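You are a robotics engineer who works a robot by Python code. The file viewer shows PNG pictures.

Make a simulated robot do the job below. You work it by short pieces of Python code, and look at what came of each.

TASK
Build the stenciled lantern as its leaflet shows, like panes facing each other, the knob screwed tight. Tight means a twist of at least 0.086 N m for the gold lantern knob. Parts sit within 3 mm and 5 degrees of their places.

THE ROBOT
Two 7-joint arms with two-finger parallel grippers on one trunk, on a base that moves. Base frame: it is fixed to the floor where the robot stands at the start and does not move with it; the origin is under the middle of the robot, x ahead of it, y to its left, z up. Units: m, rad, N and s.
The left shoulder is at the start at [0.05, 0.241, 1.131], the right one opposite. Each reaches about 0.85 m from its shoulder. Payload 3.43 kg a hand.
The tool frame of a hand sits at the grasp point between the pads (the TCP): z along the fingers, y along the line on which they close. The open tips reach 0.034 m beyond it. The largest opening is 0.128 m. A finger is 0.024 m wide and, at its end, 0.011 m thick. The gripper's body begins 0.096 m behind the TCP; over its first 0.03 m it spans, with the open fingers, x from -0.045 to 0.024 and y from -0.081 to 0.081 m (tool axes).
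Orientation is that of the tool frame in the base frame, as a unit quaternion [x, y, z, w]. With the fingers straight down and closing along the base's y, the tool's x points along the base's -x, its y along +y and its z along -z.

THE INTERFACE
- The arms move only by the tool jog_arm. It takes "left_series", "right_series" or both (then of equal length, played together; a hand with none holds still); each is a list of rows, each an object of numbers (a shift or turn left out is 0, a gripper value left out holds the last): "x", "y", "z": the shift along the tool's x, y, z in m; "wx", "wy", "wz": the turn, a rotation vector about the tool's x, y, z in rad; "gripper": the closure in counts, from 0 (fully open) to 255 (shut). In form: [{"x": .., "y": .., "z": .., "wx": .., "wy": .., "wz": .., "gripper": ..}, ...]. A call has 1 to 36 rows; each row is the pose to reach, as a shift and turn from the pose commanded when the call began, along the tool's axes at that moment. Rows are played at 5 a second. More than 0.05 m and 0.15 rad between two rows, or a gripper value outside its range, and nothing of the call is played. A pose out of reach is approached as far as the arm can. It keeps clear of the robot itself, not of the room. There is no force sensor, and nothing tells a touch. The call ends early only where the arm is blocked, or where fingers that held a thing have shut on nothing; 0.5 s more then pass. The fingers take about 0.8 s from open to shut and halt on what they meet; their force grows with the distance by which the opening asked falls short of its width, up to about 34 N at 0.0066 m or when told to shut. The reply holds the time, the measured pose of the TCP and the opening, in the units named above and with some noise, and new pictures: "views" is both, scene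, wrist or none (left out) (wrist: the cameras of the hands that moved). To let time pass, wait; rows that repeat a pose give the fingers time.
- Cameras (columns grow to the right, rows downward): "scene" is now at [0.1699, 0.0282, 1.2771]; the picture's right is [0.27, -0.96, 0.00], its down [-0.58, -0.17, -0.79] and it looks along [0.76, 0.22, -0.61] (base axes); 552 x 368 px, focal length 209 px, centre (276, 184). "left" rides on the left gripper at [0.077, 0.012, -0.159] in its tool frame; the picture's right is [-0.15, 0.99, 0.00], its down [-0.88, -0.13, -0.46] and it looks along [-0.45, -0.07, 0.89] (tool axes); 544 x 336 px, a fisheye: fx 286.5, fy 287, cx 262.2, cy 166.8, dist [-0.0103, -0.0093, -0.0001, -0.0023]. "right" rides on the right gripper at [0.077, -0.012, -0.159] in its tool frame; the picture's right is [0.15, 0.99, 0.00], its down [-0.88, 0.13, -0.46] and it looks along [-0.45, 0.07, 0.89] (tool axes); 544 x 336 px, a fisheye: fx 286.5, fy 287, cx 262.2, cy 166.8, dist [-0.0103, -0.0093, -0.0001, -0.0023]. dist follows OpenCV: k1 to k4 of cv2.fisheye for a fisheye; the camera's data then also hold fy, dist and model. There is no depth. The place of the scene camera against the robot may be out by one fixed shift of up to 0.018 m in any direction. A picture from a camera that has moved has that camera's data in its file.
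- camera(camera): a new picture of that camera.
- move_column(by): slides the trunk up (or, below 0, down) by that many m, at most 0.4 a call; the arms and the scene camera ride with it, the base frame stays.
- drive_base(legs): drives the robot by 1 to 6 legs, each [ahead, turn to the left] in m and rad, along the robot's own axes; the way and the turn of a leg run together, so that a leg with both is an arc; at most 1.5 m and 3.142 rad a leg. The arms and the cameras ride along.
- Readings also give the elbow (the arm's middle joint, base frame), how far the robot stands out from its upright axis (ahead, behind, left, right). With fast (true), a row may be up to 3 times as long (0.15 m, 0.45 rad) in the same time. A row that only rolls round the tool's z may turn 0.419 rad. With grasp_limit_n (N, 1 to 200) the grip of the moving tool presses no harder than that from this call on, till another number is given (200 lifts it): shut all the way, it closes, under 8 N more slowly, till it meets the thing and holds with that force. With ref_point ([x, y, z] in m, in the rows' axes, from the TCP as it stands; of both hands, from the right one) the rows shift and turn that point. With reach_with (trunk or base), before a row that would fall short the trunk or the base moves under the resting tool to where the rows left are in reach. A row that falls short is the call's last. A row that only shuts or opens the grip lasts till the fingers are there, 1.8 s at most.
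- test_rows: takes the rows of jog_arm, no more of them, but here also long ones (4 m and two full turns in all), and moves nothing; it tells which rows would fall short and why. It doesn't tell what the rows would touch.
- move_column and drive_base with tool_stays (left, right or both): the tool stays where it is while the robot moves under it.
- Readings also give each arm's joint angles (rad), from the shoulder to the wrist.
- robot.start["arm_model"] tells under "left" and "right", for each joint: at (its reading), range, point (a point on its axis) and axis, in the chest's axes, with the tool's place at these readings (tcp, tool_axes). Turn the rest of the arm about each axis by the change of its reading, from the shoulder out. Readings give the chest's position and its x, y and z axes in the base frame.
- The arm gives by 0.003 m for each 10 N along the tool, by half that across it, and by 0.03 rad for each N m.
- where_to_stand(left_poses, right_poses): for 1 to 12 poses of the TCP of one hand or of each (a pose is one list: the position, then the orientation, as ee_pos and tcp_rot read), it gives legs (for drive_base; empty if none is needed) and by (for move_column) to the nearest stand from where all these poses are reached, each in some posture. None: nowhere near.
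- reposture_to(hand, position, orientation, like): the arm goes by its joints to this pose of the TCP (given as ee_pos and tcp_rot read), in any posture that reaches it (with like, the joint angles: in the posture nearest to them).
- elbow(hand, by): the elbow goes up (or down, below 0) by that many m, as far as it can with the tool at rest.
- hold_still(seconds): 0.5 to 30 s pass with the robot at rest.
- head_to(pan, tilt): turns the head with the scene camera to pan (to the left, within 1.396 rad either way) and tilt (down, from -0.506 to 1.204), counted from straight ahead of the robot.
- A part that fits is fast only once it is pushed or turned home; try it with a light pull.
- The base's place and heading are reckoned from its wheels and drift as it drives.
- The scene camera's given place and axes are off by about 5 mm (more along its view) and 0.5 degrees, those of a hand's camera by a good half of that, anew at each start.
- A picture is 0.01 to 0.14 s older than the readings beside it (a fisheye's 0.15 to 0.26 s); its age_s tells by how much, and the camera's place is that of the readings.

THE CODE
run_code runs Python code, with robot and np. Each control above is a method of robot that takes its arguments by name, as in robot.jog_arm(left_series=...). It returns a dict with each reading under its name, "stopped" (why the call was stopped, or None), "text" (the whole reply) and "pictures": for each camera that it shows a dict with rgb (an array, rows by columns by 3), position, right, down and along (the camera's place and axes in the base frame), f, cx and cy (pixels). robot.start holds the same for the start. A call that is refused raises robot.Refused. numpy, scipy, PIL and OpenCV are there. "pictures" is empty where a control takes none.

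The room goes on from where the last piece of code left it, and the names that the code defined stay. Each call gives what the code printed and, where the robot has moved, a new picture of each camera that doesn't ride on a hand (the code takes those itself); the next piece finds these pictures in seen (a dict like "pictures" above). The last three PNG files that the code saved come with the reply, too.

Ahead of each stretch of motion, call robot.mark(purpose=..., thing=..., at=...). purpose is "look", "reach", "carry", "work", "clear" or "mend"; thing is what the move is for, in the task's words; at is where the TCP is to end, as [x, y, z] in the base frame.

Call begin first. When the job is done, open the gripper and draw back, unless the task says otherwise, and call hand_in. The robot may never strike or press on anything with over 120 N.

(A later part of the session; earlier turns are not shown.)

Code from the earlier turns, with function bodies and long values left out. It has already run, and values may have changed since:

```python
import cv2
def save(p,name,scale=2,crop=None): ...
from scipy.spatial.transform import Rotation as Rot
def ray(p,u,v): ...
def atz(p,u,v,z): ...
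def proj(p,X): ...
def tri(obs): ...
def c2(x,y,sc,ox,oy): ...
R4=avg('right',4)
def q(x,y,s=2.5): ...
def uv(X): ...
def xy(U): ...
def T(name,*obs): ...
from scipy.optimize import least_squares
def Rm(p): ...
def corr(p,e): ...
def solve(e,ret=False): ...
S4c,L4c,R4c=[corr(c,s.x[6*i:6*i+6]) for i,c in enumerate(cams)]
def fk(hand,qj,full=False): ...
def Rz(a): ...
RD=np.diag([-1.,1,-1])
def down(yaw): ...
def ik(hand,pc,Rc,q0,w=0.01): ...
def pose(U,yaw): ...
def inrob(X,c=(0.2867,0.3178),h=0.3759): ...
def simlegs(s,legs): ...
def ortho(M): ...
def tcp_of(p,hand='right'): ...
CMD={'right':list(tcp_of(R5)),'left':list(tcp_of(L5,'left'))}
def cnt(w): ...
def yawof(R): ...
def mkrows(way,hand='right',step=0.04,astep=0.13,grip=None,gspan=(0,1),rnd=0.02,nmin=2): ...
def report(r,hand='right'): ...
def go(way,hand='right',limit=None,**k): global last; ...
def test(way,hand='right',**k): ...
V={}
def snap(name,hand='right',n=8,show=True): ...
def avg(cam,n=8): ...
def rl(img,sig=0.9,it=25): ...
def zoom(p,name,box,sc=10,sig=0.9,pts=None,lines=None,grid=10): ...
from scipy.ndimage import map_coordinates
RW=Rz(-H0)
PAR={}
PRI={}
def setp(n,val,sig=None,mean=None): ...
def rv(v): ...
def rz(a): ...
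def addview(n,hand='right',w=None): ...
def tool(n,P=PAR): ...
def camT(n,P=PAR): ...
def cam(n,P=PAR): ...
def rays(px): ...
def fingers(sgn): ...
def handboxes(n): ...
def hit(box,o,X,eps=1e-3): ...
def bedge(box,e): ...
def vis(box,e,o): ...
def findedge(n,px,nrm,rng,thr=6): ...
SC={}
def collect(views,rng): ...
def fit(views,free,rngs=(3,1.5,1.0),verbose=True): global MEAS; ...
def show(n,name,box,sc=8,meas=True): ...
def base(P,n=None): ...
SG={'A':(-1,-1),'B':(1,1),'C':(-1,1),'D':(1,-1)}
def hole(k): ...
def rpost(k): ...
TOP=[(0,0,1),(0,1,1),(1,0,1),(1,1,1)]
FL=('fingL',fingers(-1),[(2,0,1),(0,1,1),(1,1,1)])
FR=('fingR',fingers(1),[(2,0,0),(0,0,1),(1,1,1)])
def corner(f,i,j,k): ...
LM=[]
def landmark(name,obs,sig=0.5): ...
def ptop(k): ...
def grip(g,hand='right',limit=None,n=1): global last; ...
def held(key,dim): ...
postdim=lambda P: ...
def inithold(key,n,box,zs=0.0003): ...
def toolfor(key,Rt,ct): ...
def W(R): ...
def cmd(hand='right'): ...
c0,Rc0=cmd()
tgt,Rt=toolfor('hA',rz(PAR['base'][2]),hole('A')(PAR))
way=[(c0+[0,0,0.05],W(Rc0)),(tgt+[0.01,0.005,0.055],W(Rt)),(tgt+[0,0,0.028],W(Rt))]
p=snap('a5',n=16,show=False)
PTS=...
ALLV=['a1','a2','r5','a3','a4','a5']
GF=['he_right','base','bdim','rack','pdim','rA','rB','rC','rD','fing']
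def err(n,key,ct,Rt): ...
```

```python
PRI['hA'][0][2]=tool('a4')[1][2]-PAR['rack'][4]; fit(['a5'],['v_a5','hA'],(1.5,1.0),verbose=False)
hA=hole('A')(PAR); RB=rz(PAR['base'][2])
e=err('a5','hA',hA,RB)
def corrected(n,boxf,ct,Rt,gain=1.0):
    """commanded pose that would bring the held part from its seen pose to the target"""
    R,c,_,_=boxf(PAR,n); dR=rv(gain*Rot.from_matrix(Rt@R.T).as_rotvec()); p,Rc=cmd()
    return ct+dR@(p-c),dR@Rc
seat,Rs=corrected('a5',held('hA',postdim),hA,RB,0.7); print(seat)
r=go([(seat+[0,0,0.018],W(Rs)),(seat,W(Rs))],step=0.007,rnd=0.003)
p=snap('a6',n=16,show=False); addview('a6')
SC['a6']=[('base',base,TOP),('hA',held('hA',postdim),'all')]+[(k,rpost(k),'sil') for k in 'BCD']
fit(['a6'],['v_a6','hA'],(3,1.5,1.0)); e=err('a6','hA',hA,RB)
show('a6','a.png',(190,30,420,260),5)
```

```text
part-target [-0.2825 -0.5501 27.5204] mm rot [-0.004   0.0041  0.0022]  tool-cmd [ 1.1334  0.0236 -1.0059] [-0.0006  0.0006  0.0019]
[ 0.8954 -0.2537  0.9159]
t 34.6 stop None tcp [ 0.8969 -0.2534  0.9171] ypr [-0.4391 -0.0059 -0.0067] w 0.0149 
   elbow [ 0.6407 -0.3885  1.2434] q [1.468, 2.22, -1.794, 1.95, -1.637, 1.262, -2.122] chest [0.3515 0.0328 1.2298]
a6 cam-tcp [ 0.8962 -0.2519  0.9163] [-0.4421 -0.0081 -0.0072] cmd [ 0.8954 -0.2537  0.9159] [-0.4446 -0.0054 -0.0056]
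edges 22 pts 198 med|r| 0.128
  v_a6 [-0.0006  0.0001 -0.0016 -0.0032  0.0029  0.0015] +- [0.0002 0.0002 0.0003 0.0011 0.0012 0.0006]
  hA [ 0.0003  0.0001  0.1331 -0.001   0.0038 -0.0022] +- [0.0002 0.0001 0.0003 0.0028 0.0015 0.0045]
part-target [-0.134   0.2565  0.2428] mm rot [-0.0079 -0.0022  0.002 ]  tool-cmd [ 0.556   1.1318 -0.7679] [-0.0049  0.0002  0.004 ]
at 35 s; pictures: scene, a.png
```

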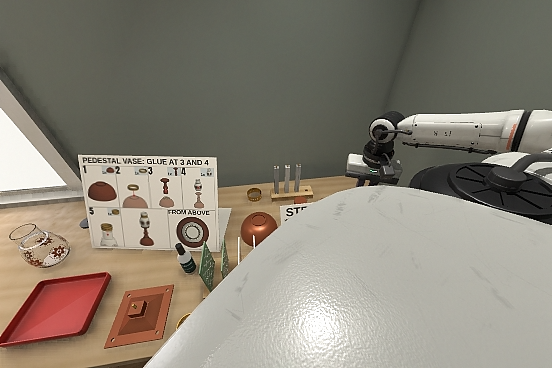

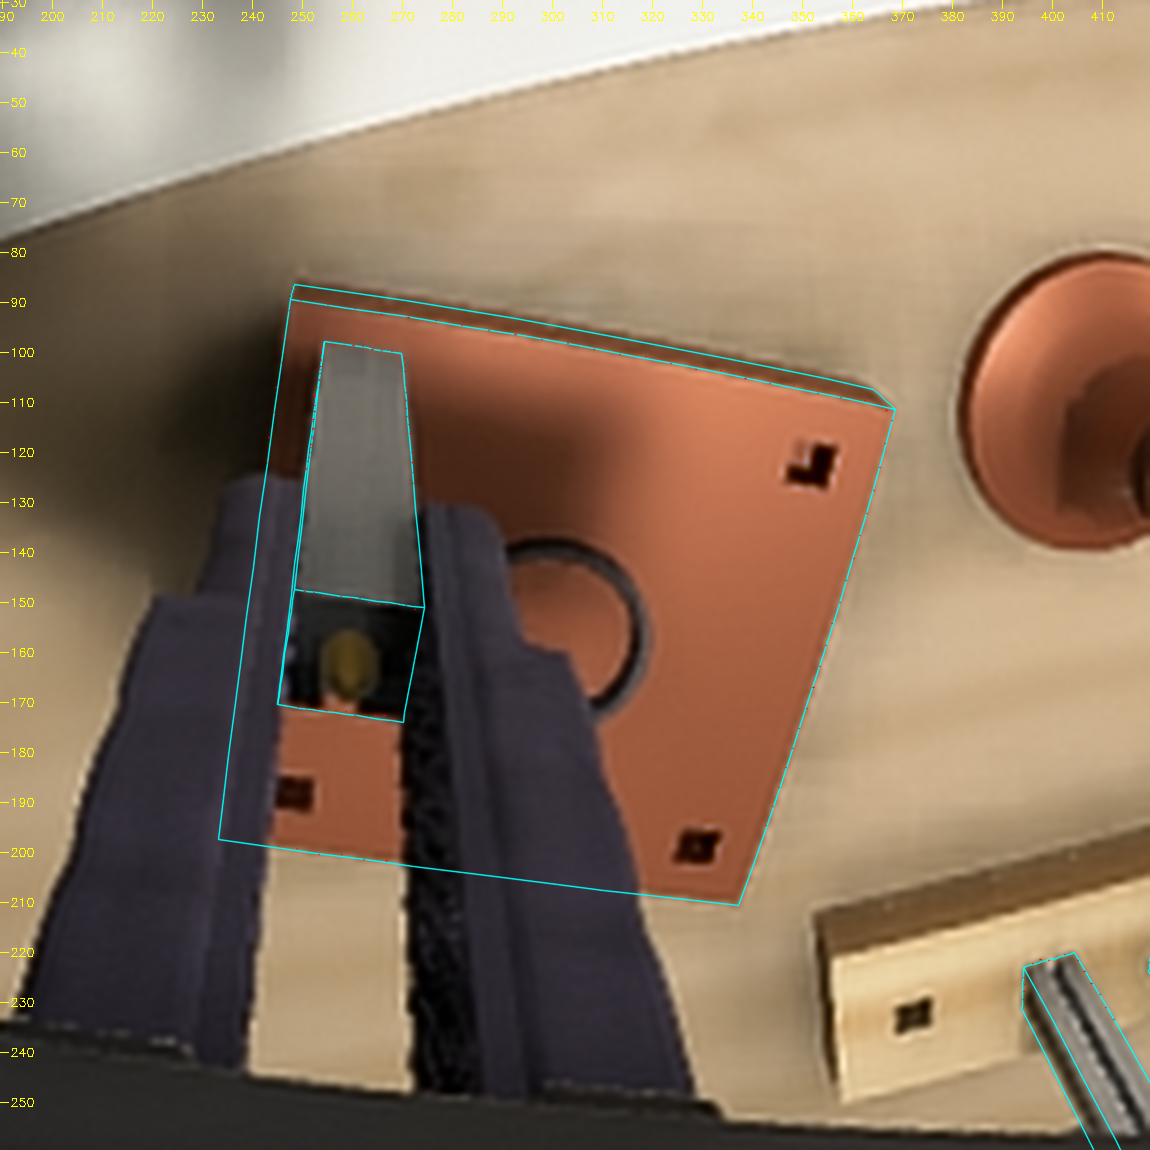

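```python
robot.mark(purpose='work',thing='first lantern post',at=list(xy(seat)))
def look(n,sc,free,rng=(3,1.5,1.0),N=12,verbose=False):
    p=snap(n,n=N,show=False); addview(n); SC[n]=sc; fit([n],['v_'+n]+free,rng,verbose=verbose); return p
r=go([(seat+[0,0,-0.0055],W(Rs))],step=0.003)
look('a7',SC['a6'],['hA']); e=err('a7','hA',hA,RB)
r=go([(seat+[0,0,0.003],W(Rs))],step=0.005)
look('a8',SC['a6'],['hA']); e=err('a8','hA',hA,RB); print(PAR['v_a7'],PAR['v_a8'])
def diffim(a,b,name,box,sc=4):
    A=V[a]['dec'].mean(2);B=V[b]['dec'].mean(2); zoom({'rgb':np.dstack([A,B,B])},name,box,sc,sig=0,grid=20)
diffim('a6','a8','a.png',(100,30,500,280),3); diffim('a6','a7','b.png',(100,30,500,280),3)
```

```text
t 35.5 stop None tcp [ 0.8966 -0.2528  0.917 ] ypr [-0.4432 -0.0108 -0.0108] w 0.0149 
   elbow [ 0.6442 -0.3892  1.2393] q [1.496, 2.22, -1.812, 1.948, -1.655, 1.272, -2.122] chest [0.3496 0.0349 1.2324]
a7 cam-tcp [ 0.895  -0.2533  0.9165] [-0.4408 -0.0091 -0.0114] cmd [ 0.8954 -0.2537  0.9104] [-0.4446 -0.0054 -0.0056]
part-target [-0.0483  0.1828  1.3208] mm rot [-0.0075 -0.006   0.0006]  tool-cmd [0.2148 1.1856 5.7887] [-0.0053 -0.0035  0.0031]
t 36.5 stop None tcp [ 0.8959 -0.2538  0.918 ] ypr [-0.4411 -0.0078 -0.0074] w 0.0149 
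   elbow [ 0.6424 -0.3917  1.2409] q [1.491, 2.225, -1.799, 1.951, -1.644, 1.278, -2.126] chest [0.3521 0.0336 1.2307]
a8 cam-tcp [ 0.8953 -0.2518  0.9185] [-0.44   -0.0083 -0.0054] cmd [ 0.8954 -0.2537  0.9189] [-0.4446 -0.0054 -0.0056]
part-target [-0.1183  0.217   2.0273] mm rot [-0.0026 -0.0043  0.0007]  tool-cmd [ 0.3941  0.6979 -2.0077] [-0.0012 -0.0017  0.003 ]
[-0.0002  0.0005 -0.0006  0.0005  0.0002 -0.0007] [ 0.0002 -0.0002 -0.0014 -0.0014  0.0012 -0.0017]
at 36 s; pictures: scene, a.png, b.png
```

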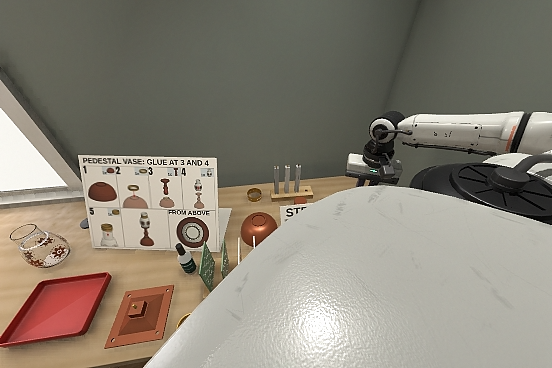

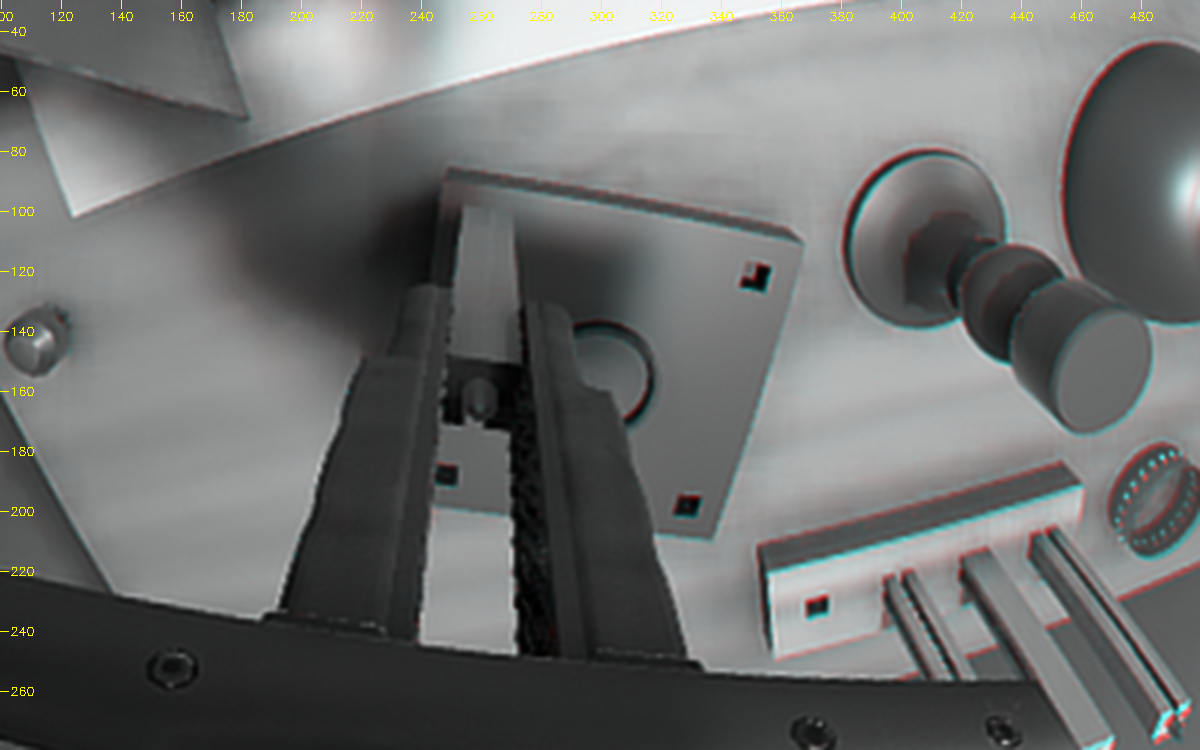

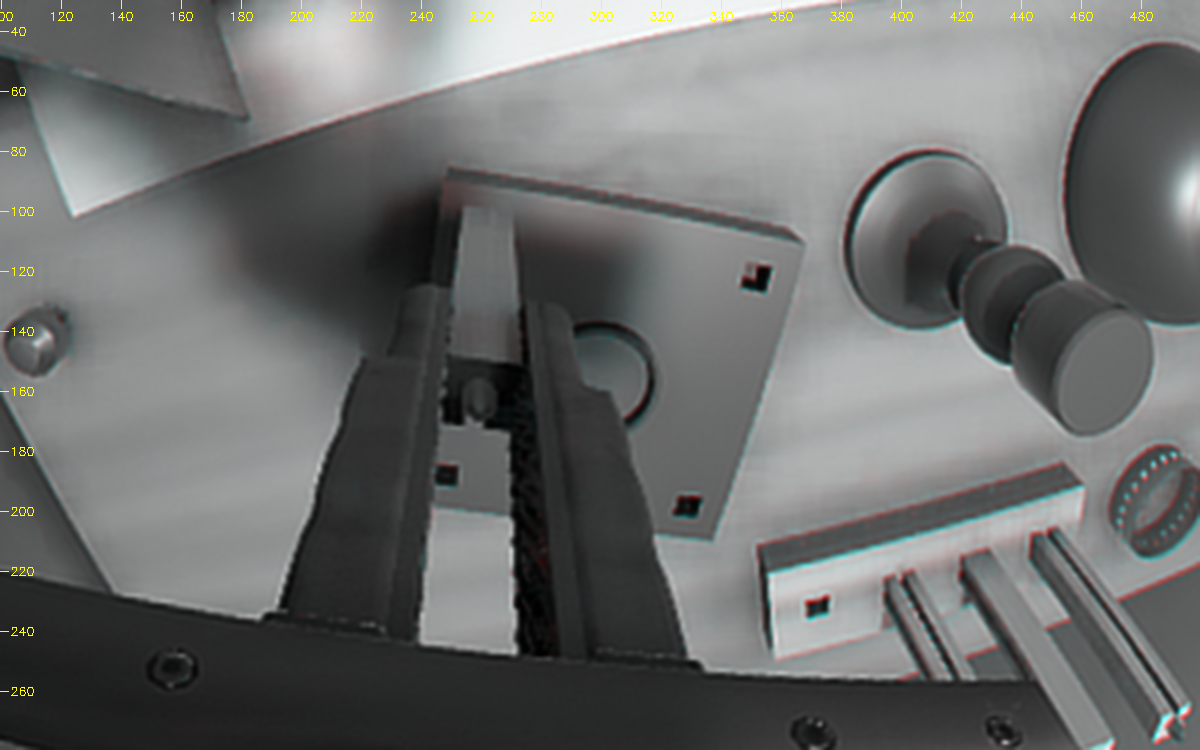

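```python
def track(a,b,pts,win=13,guess=None):
    def prep(n):
        g=np.log(V[n]['flt'].mean(2)+10); g=g-cv2.GaussianBlur(g,(0,0),4); return g.astype(np.float64)
    A,B=prep(a),prep(b); out=[]
    h=win//2; yy,xx=np.mgrid[-h:h+1,-h:h+1]
    from scipy.ndimage import spline_filter
    As,Bs=spline_filter(A),spline_filter(B)
    for i,(x,y) in enumerate(pts):
        t=map_coordinates(As,[yy+y,xx+x],prefilter=False).ravel()
        f=lambda d:(map_coordinates(Bs,[yy+y+d[1],xx+x+d[0]],prefilter=False).ravel()*d[2]+d[3]-t)
        g0=[0.01,0.01] if guess is None else list(guess[i])
        out.append(least_squares(f,g0+[1,0],diff_step=None).x[:2])
    return np.array(out)
fp=[(352,122.5,.782),(329,199,.782),(366,110,.782),(249,88,.782),(336,209,.782),(372,232,.781),(124,101,.762),(112,144,.772),(458,190,.781),(354,215,.775),(490,272,.91)]
for a,b in [('a6','a7'),('a7','a8'),('a6','a8')]:
    d=track(a,b,[f[:2] for f in fp]); print(a,b,np.round(d,2).tolist())
    X=np.array([atz(cam(a),*f) for f in fp]); px=np.array([f[:2] for f in fp])+d
    for nm,sl in (('base',slice(0,5)),('room',slice(5,None))):
        c=cam(a)
        def f(x): return np.r_[((proj(c,(X[sl]-hA)@rv(x[3:]).T+hA+x[:3])-px[sl])/0.05).ravel(),x/[.003,.003,.01,.02,.02,.02]]
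        s=least_squares(f,np.zeros(6),x_scale=.001); print('  ',nm,'moved against the hand at the socket',s.x[:3]*1000,s.x[3:],np.abs(s.fun).max().round(1))
```

```text
a6 a7 [[-0.2, -0.52], [-0.18, -0.83], [-0.27, -0.56], [0.14, -0.11], [-0.28, -0.71], [-0.26, -1.03], [-0.57, -0.16], [-0.39, -0.05], [-0.52, -1.02], [-0.31, -0.87], [-0.63, -1.01]]
   base moved against the hand at the socket [-0.2587  0.2415  0.6042] [-0.0169  0.008  -0.0014] 2.3
   room moved against the hand at the socket [-0.4412 -0.0659  0.1399] [-0.0021  0.0076  0.0006] 1.1
a7 a8 [[-0.36, -0.33], [-0.14, -0.25], [-0.36, -0.26], [-0.34, -0.13], [-0.01, -0.29], [-0.18, -0.24], [0.13, 0.05], [0.12, -0.02], [-0.42, -0.37], [-0.19, -0.22], [-0.09, -0.92]]
   base moved against the hand at the socket [-0.0251 -0.3681 -1.0696] [ 0.0063 -0.0025  0.0026] 0.9
   room moved against the hand at the socket [ 0.0713 -0.1219 -1.0137] [-0.0034 -0.0035  0.0002] 0.7
a6 a8 [[-0.56, -0.86], [-0.34, -1.08], [-0.71, -0.86], [-0.24, -0.16], [-0.28, -1.05], [-0.45, -1.28], [-0.44, -0.11], [-0.28, -0.07], [-0.96, -1.38], [-0.51, -1.13], [-0.71, -1.92]]
   base moved against the hand at the socket [-0.2774 -0.1464 -0.1878] [-0.0143  0.0065  0.0013] 1.4
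   room moved against the hand at the socket [-0.3816 -0.1988 -0.8691] [-0.0054  0.0042  0.0008] 1.0
at 36 s; pictures: none, as the robot has not moved
```

```python
def relmove(a,b,fp,nb,ref):
    d=track(a,b,[f[:2] for f in fp]); print(a,b,np.round(d,2).tolist())
    X=np.array([atz(cam(a),*f) for f in fp]); px=np.array([f[:2] for f in fp])+d
    for nm,sl in (('base',slice(0,nb)),('room',slice(nb,None)),('both',slice(0,None))):
        c=cam(a)
        def f(x): return np.r_[((proj(c,(X[sl]-ref)@rv(x[3:]).T+ref+x[:3])-px[sl])/0.07).ravel(),x/[.003,.003,.01,.01,.01,.01]]
        s=least_squares(f,np.zeros(6),x_scale=.001); print('  ',nm,'moved against the hand',s.x[:3]*1000,s.x[3:],np.abs(s.fun).max().round(1))
r=go([(seat+[0,0,-0.011],W(Rs))],step=0.004)
look('a9',SC['a6'],['hA']); e=err('a9','hA',hA,RB)
relmove('a7','a9',fp,5,hA); print('pin, foot',track('a7','a9',[(259,162),(255,99),(269,101)]))
diffim('a7','a9','a.png',(100,30,500,280),3)
```

```text
t 37.7 stop None tcp [ 0.8964 -0.2517  0.9162] ypr [-0.4392 -0.0108 -0.0108] w 0.0149 
   elbow [ 0.6446 -0.3912  1.2408] q [1.485, 2.213, -1.812, 1.943, -1.649, 1.264, -2.122] chest [0.3483 0.0338 1.2306]
a9 cam-tcp [ 0.8963 -0.2522  0.9159] [-0.4398 -0.0102 -0.0099] cmd [ 0.8954 -0.2537  0.9049] [-0.4446 -0.0054 -0.0056]
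part-target [-0.1283  0.3636  0.8124] mm rot [-0.0073 -0.0064  0.0011]  tool-cmd [ 0.084   1.4028 10.777 ] [-0.0043 -0.0042  0.004 ]
a7 a9 [[-0.18, 0.27], [-0.21, 0.38], [-0.31, 0.33], [-0.45, 0.2], [-0.2, 0.32], [-0.24, 0.26], [-0.24, 0.24], [-0.3, 0.3], [-0.32, 0.24], [-0.24, 0.28], [-0.19, 0.12]]
   base moved against the hand [ 0.0997 -0.4765  0.0602] [ 0.0039 -0.0017  0.0005] 1.2
   room moved against the hand [ 0.2388 -0.2282  0.1259] [-0.0021 -0.0008 -0.0008] 0.2
   both moved against the hand [ 0.1821 -0.3548  0.1153] [-0.0015 -0.0012 -0.0004] 2.5
pin, foot [[ 0.0611  0.003 ]
 [-0.1339 -0.016 ]
 [-0.1928  0.3023]]
at 38 s; pictures: scene, a.png
```

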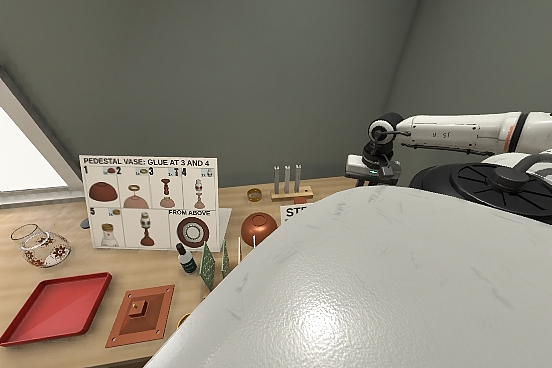

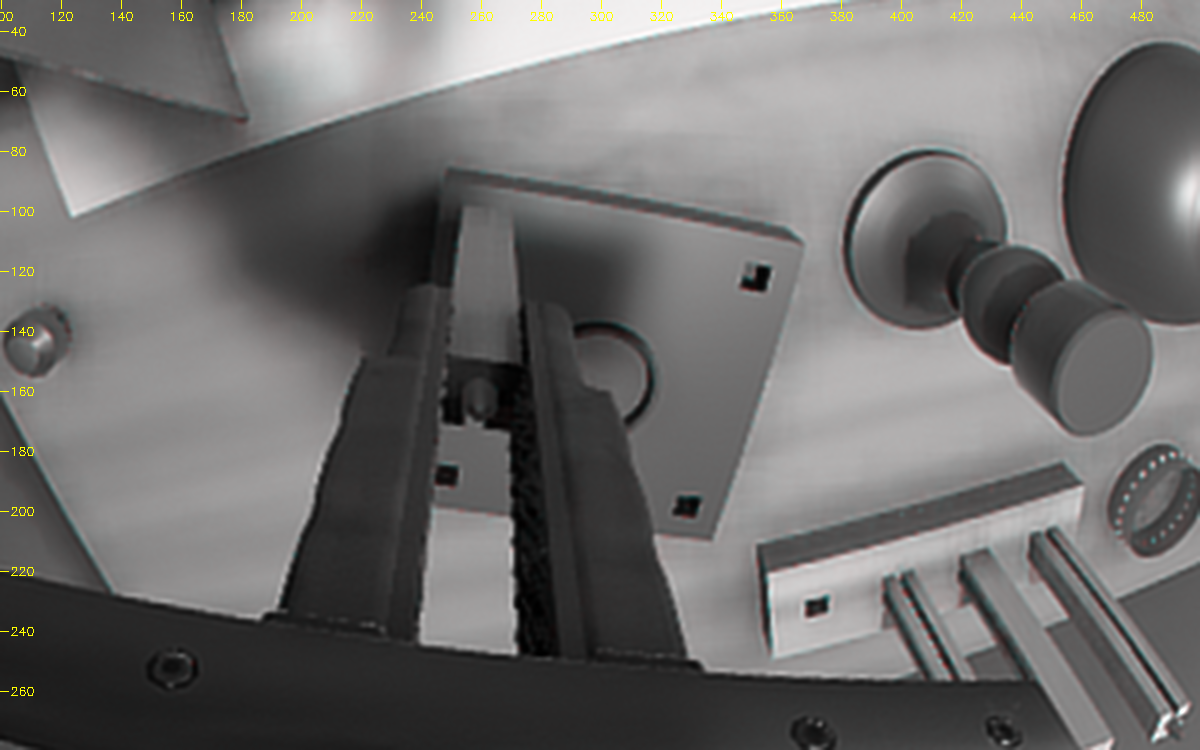

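```python
r=go([(seat+[0,0,0.005],W(Rs))],step=0.007)
look('a10',SC['a6'],['hA']); e=err('a10','hA',hA,RB)
relmove('a9','a10',fp,5,hA); print('pin, foot',track('a9','a10',[(259,162),(255,99),(269,101)]))
diffim('a9','a10','a.png',(100,30,500,280),3)
```

```text
t 38.7 stop None tcp [ 0.8941 -0.2544  0.9208] ypr [-0.4391 -0.013  -0.0052] w 0.0149 
   elbow [ 0.6389 -0.3898  1.2478] q [1.475, 2.234, -1.784, 1.963, -1.642, 1.272, -2.122] chest [0.3509 0.0344 1.2319]
a10 cam-tcp [ 0.8956 -0.2524  0.9216] [-0.4401 -0.014  -0.0049] cmd [ 0.8954 -0.2537  0.9209] [-0.4446 -0.0054 -0.0056]
part-target [-0.7006  0.1065  4.5258] mm rot [-0.0032 -0.0084  0.0015]  tool-cmd [-0.6914  0.6743 -1.5079] [-0.0003 -0.0065  0.0039]
a9 a10 [[-0.98, -1.03], [-0.56, -1.67], [-0.93, -0.9], [0.34, -0.33], [-0.61, -1.66], [-0.75, -1.74], [0.91, -0.53], [1.0, -0.81], [-1.55, -1.49], [-0.68, -1.62], [-1.4, -2.33]]
   base moved against the hand [ 0.1974  0.1126 -2.8204] [-0.0099  0.0045 -0.0005] 1.9
   room moved against the hand [ 0.1538  0.0941 -3.2274] [-0.0034  0.0022 -0.0003] 0.8
   both moved against the hand [ 0.1649  0.0387 -3.3063] [-0.0031  0.0021 -0.0001] 2.6
pin, foot [[ 0.1097  0.0147]
 [-0.0612 -0.3185]
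 [-0.016  -1.1004]]
at 39 s; pictures: scene, a.png
```

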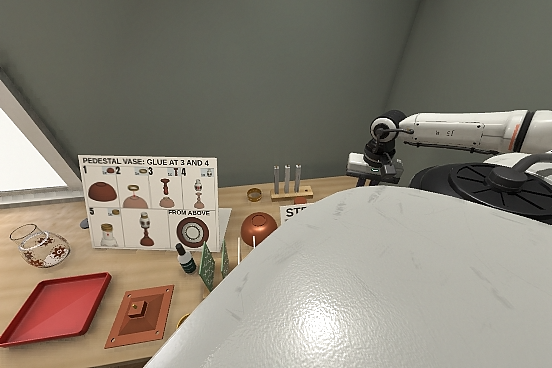

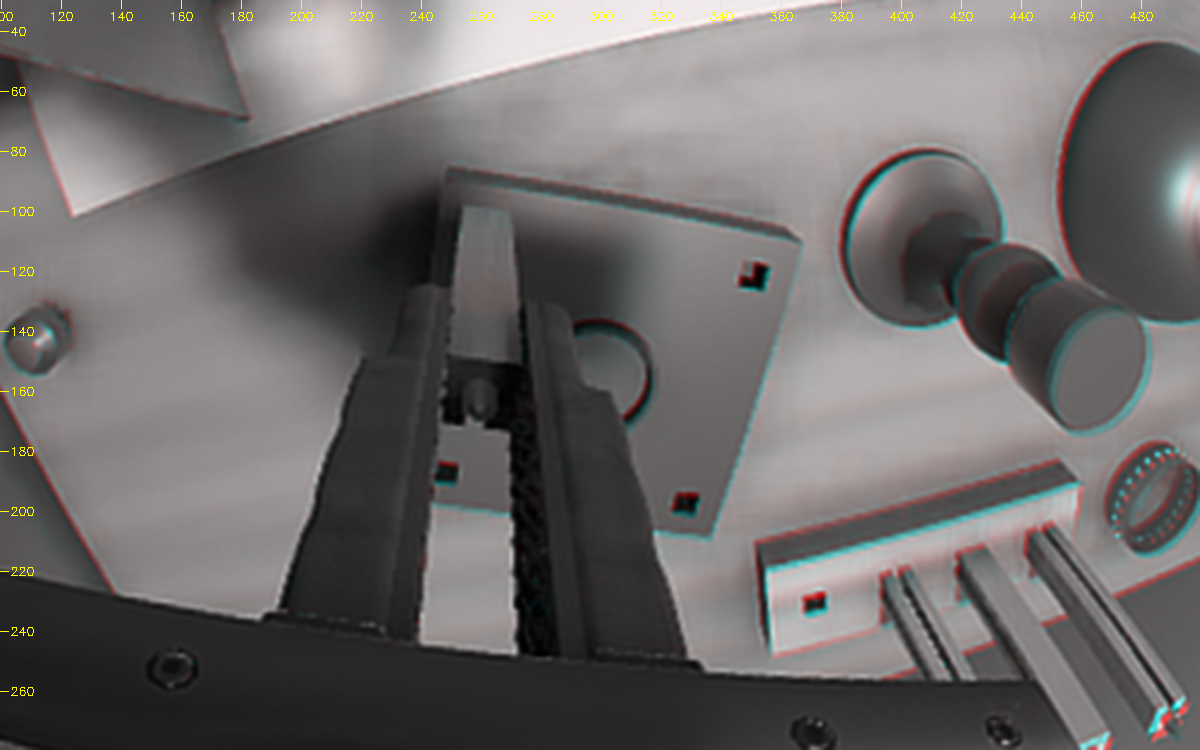

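```python
seat2,Rs2=corrected('a10',held('hA',postdim),hA+[0,0,0.001],RB,0.7); print(seat2,yawof(W(Rs2)))
seat2[2]=seat[2]+0.0017
r=go([(seat2+[0,0,0.024],W(Rs2))],step=0.012)
look('a11',SC['a6'],['hA']); e=err('a11','hA',hA,RB)
```

```text
[ 0.8969 -0.2541  0.9173] [-0.4457  0.0005 -0.0033]
t 39.7 stop None tcp [ 0.8961 -0.2551  0.9424] ypr [-0.4471  0.0034 -0.003 ] w 0.0149 
   elbow [ 0.6399 -0.394   1.246 ] q [1.473, 2.239, -1.71, 1.953, -1.595, 1.353, -2.142] chest [0.3511 0.0339 1.231 ]
a11 cam-tcp [ 0.8959 -0.2537  0.9425] [-0.4458  0.0051 -0.0019] cmd [ 0.8969 -0.2541  0.9416] [-0.4457  0.0005 -0.0033]
part-target [-1.5536 -0.4327 26.1043] mm rot [-0.0003  0.0104 -0.0039]  tool-cmd [-0.5973  0.0192 -0.6274] [ 0.0008  0.0054 -0.0011]
at 40 s; pictures: scene
```

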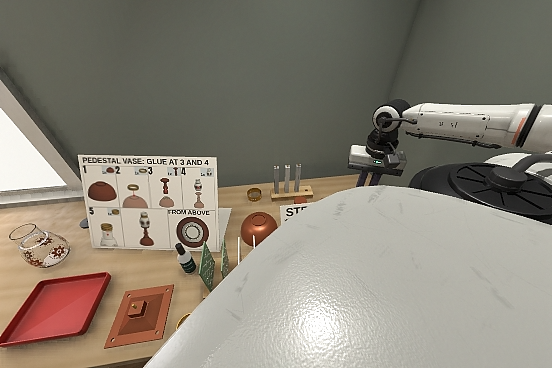

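```python
off=np.array([0.00113,0.0,-0.001])
s3=hA-Rs2@PAR['hA'][:3]-off; s3[2]=seat[2]+0.0017; print(s3,PAR['hA'])
r=go([(s3+[0,0,0.018],W(Rs2)),(s3+[0,0,-0.0045],W(Rs2))],step=0.007,rnd=0.003)
look('a12',SC['a6'],['hA']); e=err('a12','hA',hA,RB)
r=go([(s3+[0,0,0.002],W(Rs2))],step=0.003)
look('a13',SC['a6'],['hA']); e=err('a13','hA',hA,RB)
relmove('a9','a12',fp,5,hA);relmove('a12','a13',fp,5,hA)
```

```text
[ 0.896  -0.2536  0.9176] [ 0.0005 -0.0002  0.133  -0.0001  0.005  -0.0025]
t 41.2 stop None tcp [ 0.8964 -0.2536  0.9153] ypr [-0.4451 -0.0033 -0.0078] w 0.0149 
   elbow [ 0.6449 -0.3912  1.2412] q [1.473, 2.217, -1.787, 1.941, -1.628, 1.276, -2.126] chest [0.3495 0.0335 1.2275]
a12 cam-tcp [ 0.896  -0.2527  0.9149] [-0.4438 -0.0008 -0.0047] cmd [ 0.896  -0.2536  0.9131] [-0.4457  0.0005 -0.0033]
part-target [-0.0818  0.057   0.1624] mm rot [-0.0022  0.0022 -0.004 ]  tool-cmd [0.7185 0.3534 1.9346] [-0.0017 -0.0015  0.0004]
t 42.3 stop None tcp [ 0.8964 -0.252   0.9185] ypr [-0.4471 -0.0048 -0.0041] w 0.0149 
   elbow [ 0.6377 -0.3928  1.2378] q [1.47, 2.227, -1.772, 1.95, -1.623, 1.285, -2.128] chest [0.3512 0.0322 1.2277]
a13 cam-tcp [ 0.8966 -0.2544  0.9204] [-0.4459 -0.0036 -0.0047] cmd [ 0.896  -0.2536  0.9196] [-0.4457  0.0005 -0.0033]
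part-target [-0.5708  0.02    3.2316] mm rot [-0.0026  0.0013 -0.0059]  tool-cmd [ 0.0815  0.3365 -1.5006] [-0.0018 -0.0027 -0.001 ]
a9 a12 [[0.22, -0.27], [0.83, 0.28], [0.15, -0.51], [-0.03, 0.02], [0.98, 0.32], [1.27, 0.38], [0.26, 0.94], [0.29, 0.89], [0.97, -0.39], [1.12, 0.43], [2.06, -0.86]]
   base moved against the hand [ 0.1583  0.0016 -0.5597] [ 0.0033 -0.0119  0.0065] 1.2
   room moved against the hand [0.1734 0.3585 0.1341] [-0.0038 -0.0098  0.0047] 1.4
   both moved against the hand [ 0.0959  0.0968 -0.0645] [-0.0028 -0.0109  0.0055] 1.5
a12 a13 [[-0.35, -0.75], [-0.32, -1.13], [-0.32, -0.44], [0.33, -0.25], [-0.23, -1.22], [-0.52, -1.34], [0.67, -0.34], [0.85, -0.46], [-0.83, -1.14], [-0.38, -1.24], [-1.14, -1.52]]
   base moved against the hand [ 0.0221  0.2574 -1.4043] [-0.0037  0.0071 -0.0004] 2.2
   room moved against the hand [ 0.1281  0.0741 -2.0722] [-0.0002  0.0045  0.0006] 0.9
   both moved against the hand [ 0.1428  0.2133 -1.9281] [-0.0006  0.0053  0.0002] 2.3
at 42 s; pictures: scene
```

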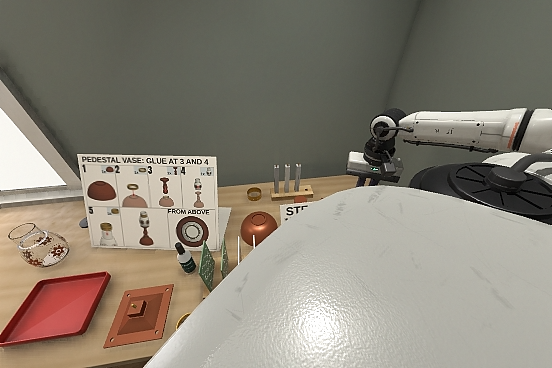

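```python
r=go([(s3+[0,0,-0.003],W(Rs2))],step=0.005)
robot.mark(purpose='clear',thing='first lantern post',at=list(xy(s3+[0,0,0.06])))
r=grip(cnt(0.028))
tB=ptop('B'); yR=PAR['rack'][2]; print(tB)
look('a14',[('base',base,TOP),('hA',held('hA',postdim),'all')],['hA']); e=err('a14','hA',hA,RB)
robot.mark(purpose='reach',thing='second lantern post',at=list(xy(tB+[0,0,0.007])))
r=go([(s3+[0,0,0.068],W(Rs2)),(tB+[-0.0005,0,0.075],yR),(tB+[-0.0005,-0.0003,0.046],yR)],step=0.035,rnd=0.015)
look('b1',[('base',base,TOP)]+[(k,rpost(k),'all') for k in 'BCD'],[]); print('tool-post',(tool('b1')[1]-tB)*1000)
show('b1','a.png',(170,0,400,260),4)
```

```text
t 43.1 stop None tcp [ 0.8968 -0.254   0.9149] ypr [-0.4451 -0.0022 -0.0052] w 0.0149 
   elbow [ 0.6427 -0.3908  1.2435] q [1.468, 2.218, -1.784, 1.944, -1.627, 1.274, -2.124] chest [0.3509 0.0323 1.2278]
t 43.8 stop None tcp [ 0.896  -0.2542  0.9139] ypr [-0.4451 -0.0022 -0.0052] w 0.0281 
   elbow [ 0.6427 -0.3908  1.2435] q [1.466, 2.218, -1.791, 1.946, -1.63, 1.267, -2.122] chest [0.351  0.0323 1.2277]
[ 1.1094 -0.1124  0.9087]
a14 cam-tcp [ 0.894  -0.2516  0.913 ] [-0.4451 -0.0029 -0.0055] cmd [ 0.896  -0.2536  0.9146] [-0.4457  0.0005 -0.0033]
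part-target [-1.6829  0.8423 -1.5948] mm rot [ 0.0047  0.0101 -0.0039]  tool-cmd [-0.3836  0.6003 -1.3136] [-0.0026 -0.0039  0.0001]
t 46.8 stop None tcp [ 1.1114 -0.1104  0.9581] ypr [-0.04    0.0004 -0.002 ] w 0.0281 
   elbow [ 0.8381 -0.2345  1.2198] q [1.393, 1.391, -1.477, 1.047, -1.559, 1.485, -2.608] chest [0.3503 0.0333 1.2315]
b1 cam-tcp [ 1.1104 -0.1093  0.9565] [-0.0382  0.002   0.0006] cmd [ 1.1089 -0.1127  0.9547] [-0.0374  0.     -0.    ]
tool-post [ 1.2505  1.7205 48.8251]
at 47 s; pictures: scene, a.png
```

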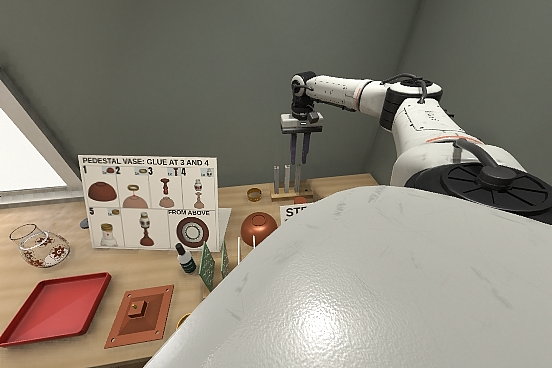

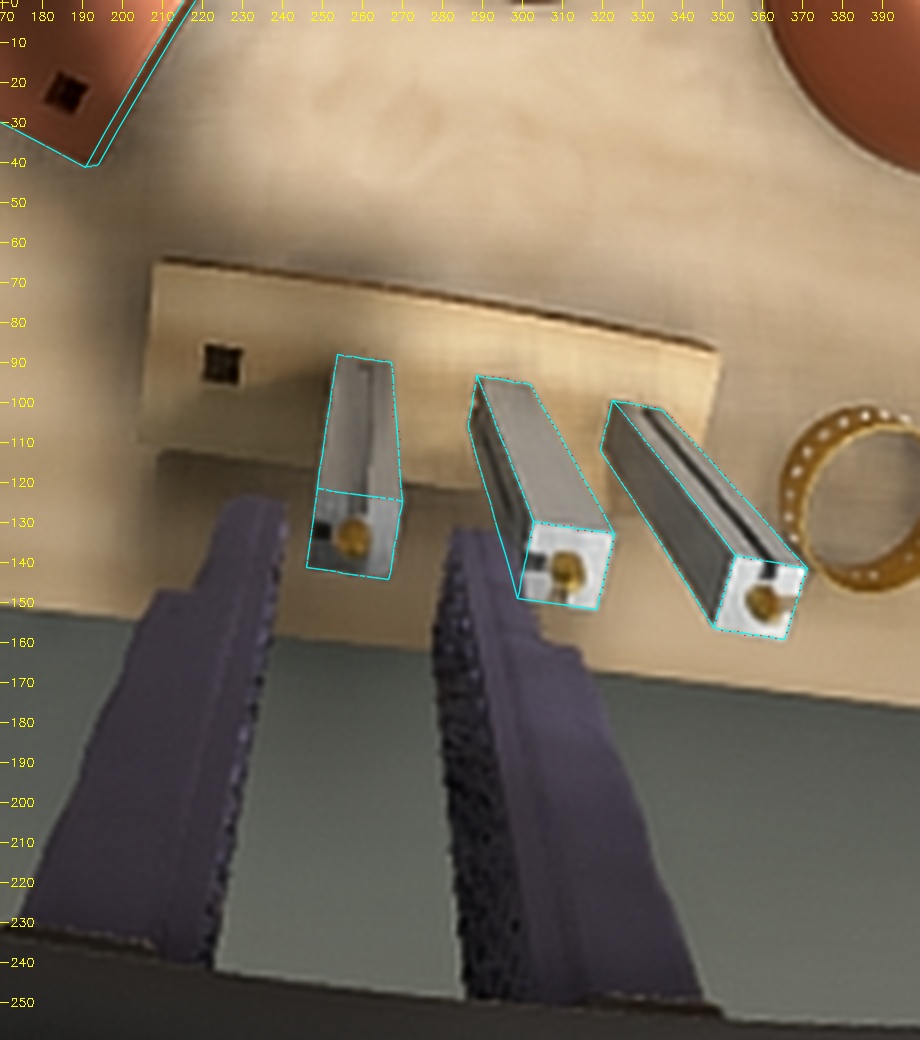

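```python
def bpost(k):
    def f(P,n=None):
        R,c,_,_=base(P,n); e=P['b'+k]; a,h=P['pdim']
        return R@rv(e[2:]),c+R@(np.array([*SG[k],0])*P['bdim'][2]+[e[0],e[1],0]),np.array([-a,-a,0]),np.array([a,a,h])
    return f
for k in 'ABCD': setp('b'+k,np.zeros(5),[.0003,.0003,.003,.003,.02])
def rackbox(P,n=None):
    r=P['rack'];d=P['rdim']; return rz(r[2]),np.array([r[0],r[1],r[4]]),np.array([-d[0],-d[1],-0.02]),np.array([d[0],3*r[3]+d[1],0])
setp('rdim',[0.029,0.021],.003)
SC['b1'].append(('rack',rackbox,TOP)); fit(['b1'],['rdim'],(3,1.5),verbose=False); print(PAR['rdim'])
def pickpost(k,hover,rest,placed,via,name):
    tk=ptop(k); p0,R0_=cmd(); g=p0+(tk+[-0.0002,0,0.006]-tool(hover)[1])
    go([(g+[0,0,0.025],yR),(g,yR)],step=0.022,rnd=0.005); grip(255)
    n=k.lower()+'2'; look(n,[('base',base,TOP),('rack',rackbox,TOP),(k,rpost(k),None)]+[(j,rpost(j),'all') for j in rest]+[(j,bpost(j),None) for j in placed],[])
    key='h'+k; inithold(key,n,rpost(k)(PAR)); SC[n][2]=(key,held(key,postdim),'all'); fit([n],[key],(2,1.0),verbose=False); print(key,PAR[key])
    tgt,Rt=toolfor(key,rz(PAR['base'][2]),hole(k)(PAR)); tgt=tgt-(tool(n)[1]-g)*[0.7,0.7,1]
    robot.mark(purpose='carry',thing=name,at=list(xy(tgt)))
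    way=[(g+[0,0,0.05],yR)]+[([a,b,g[2]+0.052],y) for a,b,y in via]+[(tgt+[0.003,0.002,0.05],W(Rt)),(tgt+[0,0,0.024],W(Rt))]
    go(way,step=0.028,rnd=0.016)
    n=k.lower()+'3'; look(n,[('base',base,TOP),(key,held(key,postdim),'all'),('rack',rackbox,TOP)]+[(j,rpost(j),'sil') for j in rest]+[(j,bpost(j),None) for j in placed],[key],rng=(4,2,1),N=16)
    err(n,key,hole(k)(PAR),rz(PAR['base'][2])); print(PAR[key],PAR['v_'+n]); show(n,'a.png',(120,0,420,260),4)
pickpost('B','b1','CD','A',[],'second lantern post')
```

```text
[0.0282 0.0229]
t 48.0 stop None tcp [ 1.11   -0.1143  0.9121] ypr [-0.04    0.0004 -0.002 ] w 0.0281 
   elbow [ 0.8376 -0.2327  1.2104] q [1.288, 1.375, -1.506, 1.019, -1.506, 1.361, -2.625] chest [0.3504 0.0332 1.2315]
t 48.7 stop None tcp [ 1.11  -0.114  0.912] ypr [-0.04  0.   -0.  ] w 0.015 
   elbow [ 0.8376 -0.2327  1.2104] q [1.288, 1.375, -1.506, 1.019, -1.504, 1.361, -2.625] chest [0.3505 0.0332 1.2315]
b2 cam-tcp [ 1.1092 -0.1151  0.9128] [-0.0378  0.0003 -0.0009] cmd [ 1.1074 -0.1144  0.9119] [-0.0374  0.     -0.    ]
hB [ 0.0005  0.0002  0.1318 -0.0032  0.0036 -0.002 ]
t 51.0 stop None tcp [ 1.0297 -0.2077  0.9369] ypr [-0.4411 -0.0067 -0.0048] w 0.015 
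   elbow [ 0.7626 -0.3318  1.2372] q [1.367, 1.789, -1.597, 1.457, -1.506, 1.349, -2.196] chest [0.3507 0.0327 1.2286]
b3 cam-tcp [ 1.0294 -0.2064  0.9368] [-0.4421 -0.0014 -0.0049] cmd [ 1.0287 -0.2064  0.9372] [-0.4423 -0.0019 -0.0044]
part-target [-0.78   -0.7009 24.3256] mm rot [ 0.0015 -0.0003  0.001 ]  tool-cmd [ 0.4962 -0.301   0.7041] [0.0019 0.0005 0.0015]
[ 0.0004  0.0001  0.1318 -0.0032  0.0027 -0.0015] [-0.0004  0.0003  0.0011  0.0023  0.      0.0013]
at 51 s; pictures: scene, a.png
```

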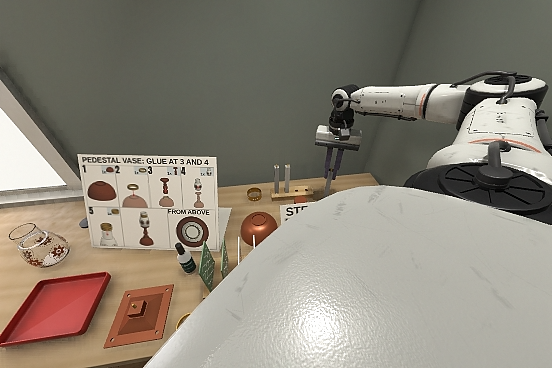

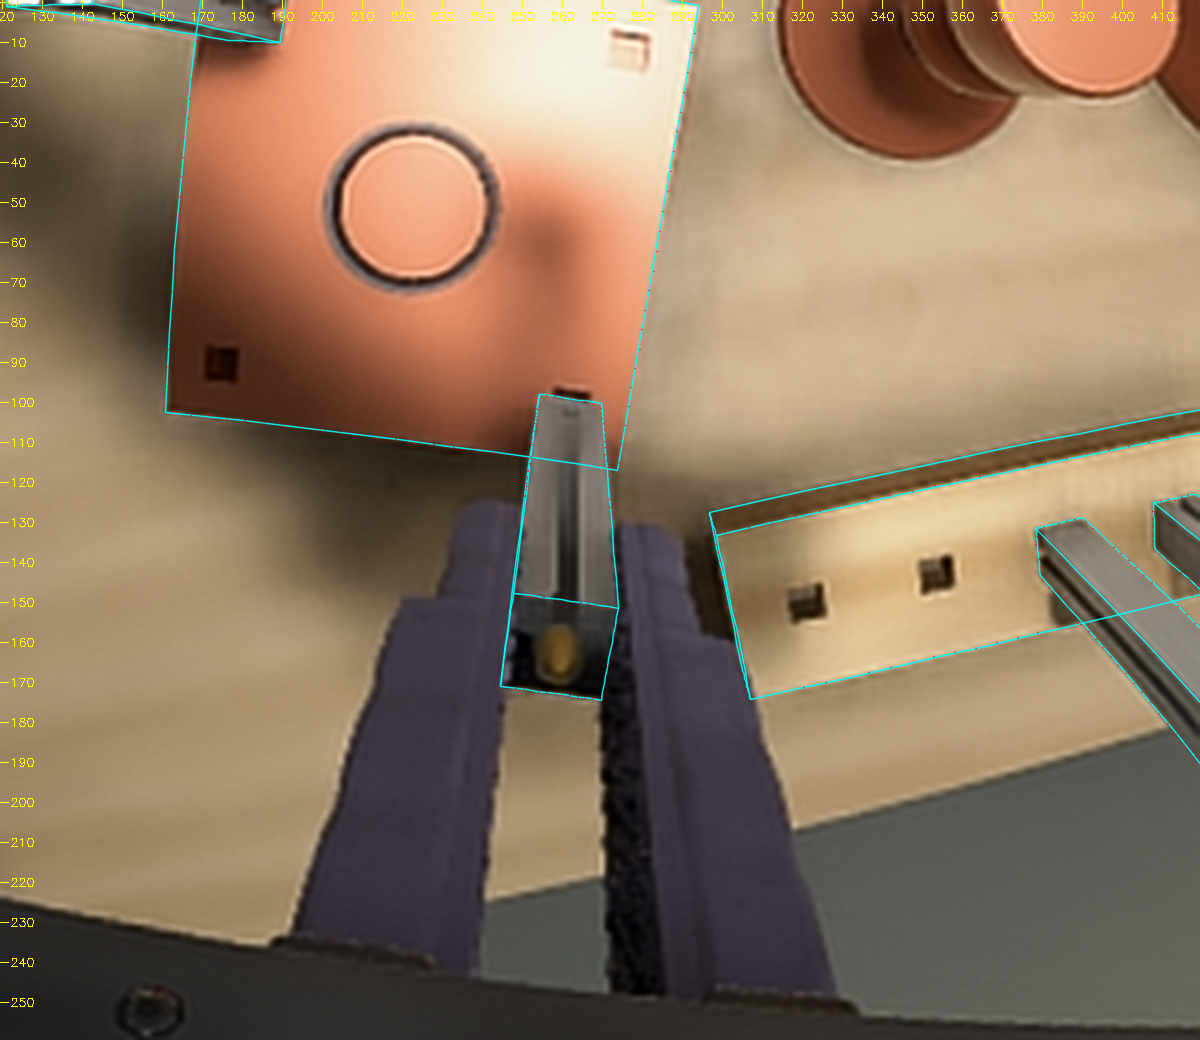

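```python
def setpost(k,rest,placed):
    global seat,Rs
    n=k.lower()+'3';key='h'+k; hk=hole(k)(PAR); RB=rz(PAR['base'][2])
    seat,Rs=corrected(n,held(key,postdim),hk,RB,0.5)
    go([(seat+[0,0,0.017],W(Rs)),(seat+[0,0,-0.0035],W(Rs))],step=0.007,rnd=0.003)
    n2=k.lower()+'4'; look(n2,SC[n],[key]); err(n2,key,hk,RB); print(PAR[key],PAR['v_'+n2]); show(n2,'a.png',(120,0,420,260),4)
setpost('B','CD','A')
```

```text
t 52.4 stop None tcp [ 1.031  -0.205   0.9135] ypr [-0.4411  0.0022 -0.0056] w 0.015 
   elbow [ 0.7679 -0.3229  1.2359] q [1.333, 1.756, -1.644, 1.426, -1.487, 1.279, -2.199] chest [0.3507 0.0336 1.2279]
b4 cam-tcp [ 1.0307 -0.2056  0.914 ] [-0.4415  0.003  -0.0081] cmd [ 1.0295 -0.2056  0.9094] [-0.4428 -0.0017 -0.0052]
part-target [0.3791 0.3435 0.1708] mm rot [-0.0041  0.0011  0.0003]  tool-cmd [0.9862 0.7087 4.3864] [-0.0023  0.002   0.0026]
[ 0.0003  0.      0.1318 -0.0027  0.0022 -0.0002] [-0.0003  0.0004  0.0001  0.0006 -0.0028  0.0013]
at 52 s; pictures: scene, a.png
```

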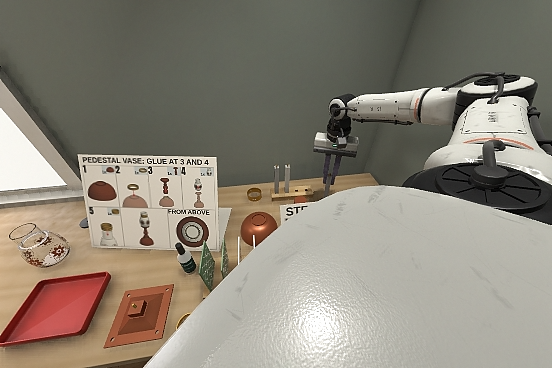

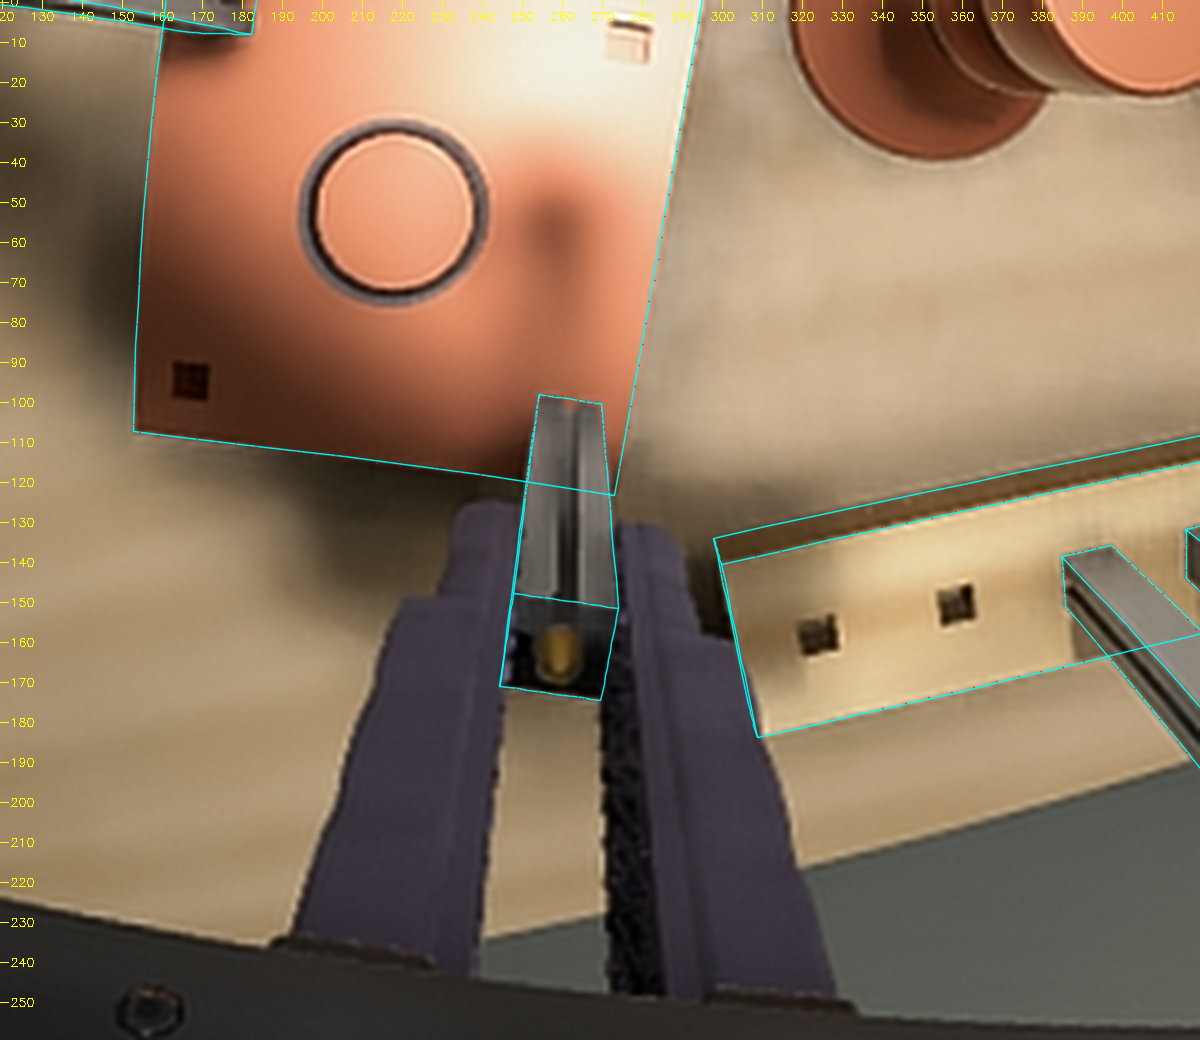

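```python
def nextpost(k,rest,prev,name):
    robot.mark(purpose='clear',thing=prev,at=list(xy(seat+[0,0,0.06])))
    grip(cnt(0.028)); tk=ptop(k)
    robot.mark(purpose='reach',thing=name,at=list(xy(tk+[0,0,0.006])))
    go([(seat+[0,0,0.07],W(Rs)),(tk+[-0.0015,-0.001,0.075],yR),(tk+[-0.0015,-0.001,0.045],yR)],step=0.035,rnd=0.015)
    n=k.lower()+'1'; look(n,[('base',base,TOP),('rack',rackbox,TOP),('B',bpost('B'),None)]+[(j,rpost(j),'all') for j in k+rest],[]); print('tool-post',(tool(n)[1]-tk)*1000,PAR['v_'+n])
    show(n,'b.png',(120,0,420,260),4)
nextpost('C','D','second lantern post','third lantern post')
```

```text
t 53.6 stop None tcp [ 1.0309 -0.2046  0.9118] ypr [-0.4411 -0.0022 -0.0052] w 0.0281 
   elbow [ 0.7709 -0.322   1.2369] q [1.33, 1.759, -1.649, 1.435, -1.489, 1.265, -2.196] chest [0.3503 0.0337 1.2287]
t 56.0 stop None tcp [ 1.1094 -0.0717  0.9538] ypr [-0.04   -0.0032 -0.0047] w 0.0281 
   elbow [ 0.8486 -0.2173  1.2152] q [1.389, 1.326, -1.461, 1.063, -1.581, 1.491, -2.524] chest [0.3515 0.0332 1.2299]
c1 cam-tcp [ 1.1092 -0.0713  0.9542] [-0.0398 -0.001  -0.0029] cmd [ 1.1091 -0.0718  0.9537] [-0.0374  0.     -0.    ]
tool-post [-1.7456  0.0691 45.461 ] [-0.0004  0.0008  0.0002  0.     -0.002   0.0008]
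at 56 s; pictures: scene, b.png
```

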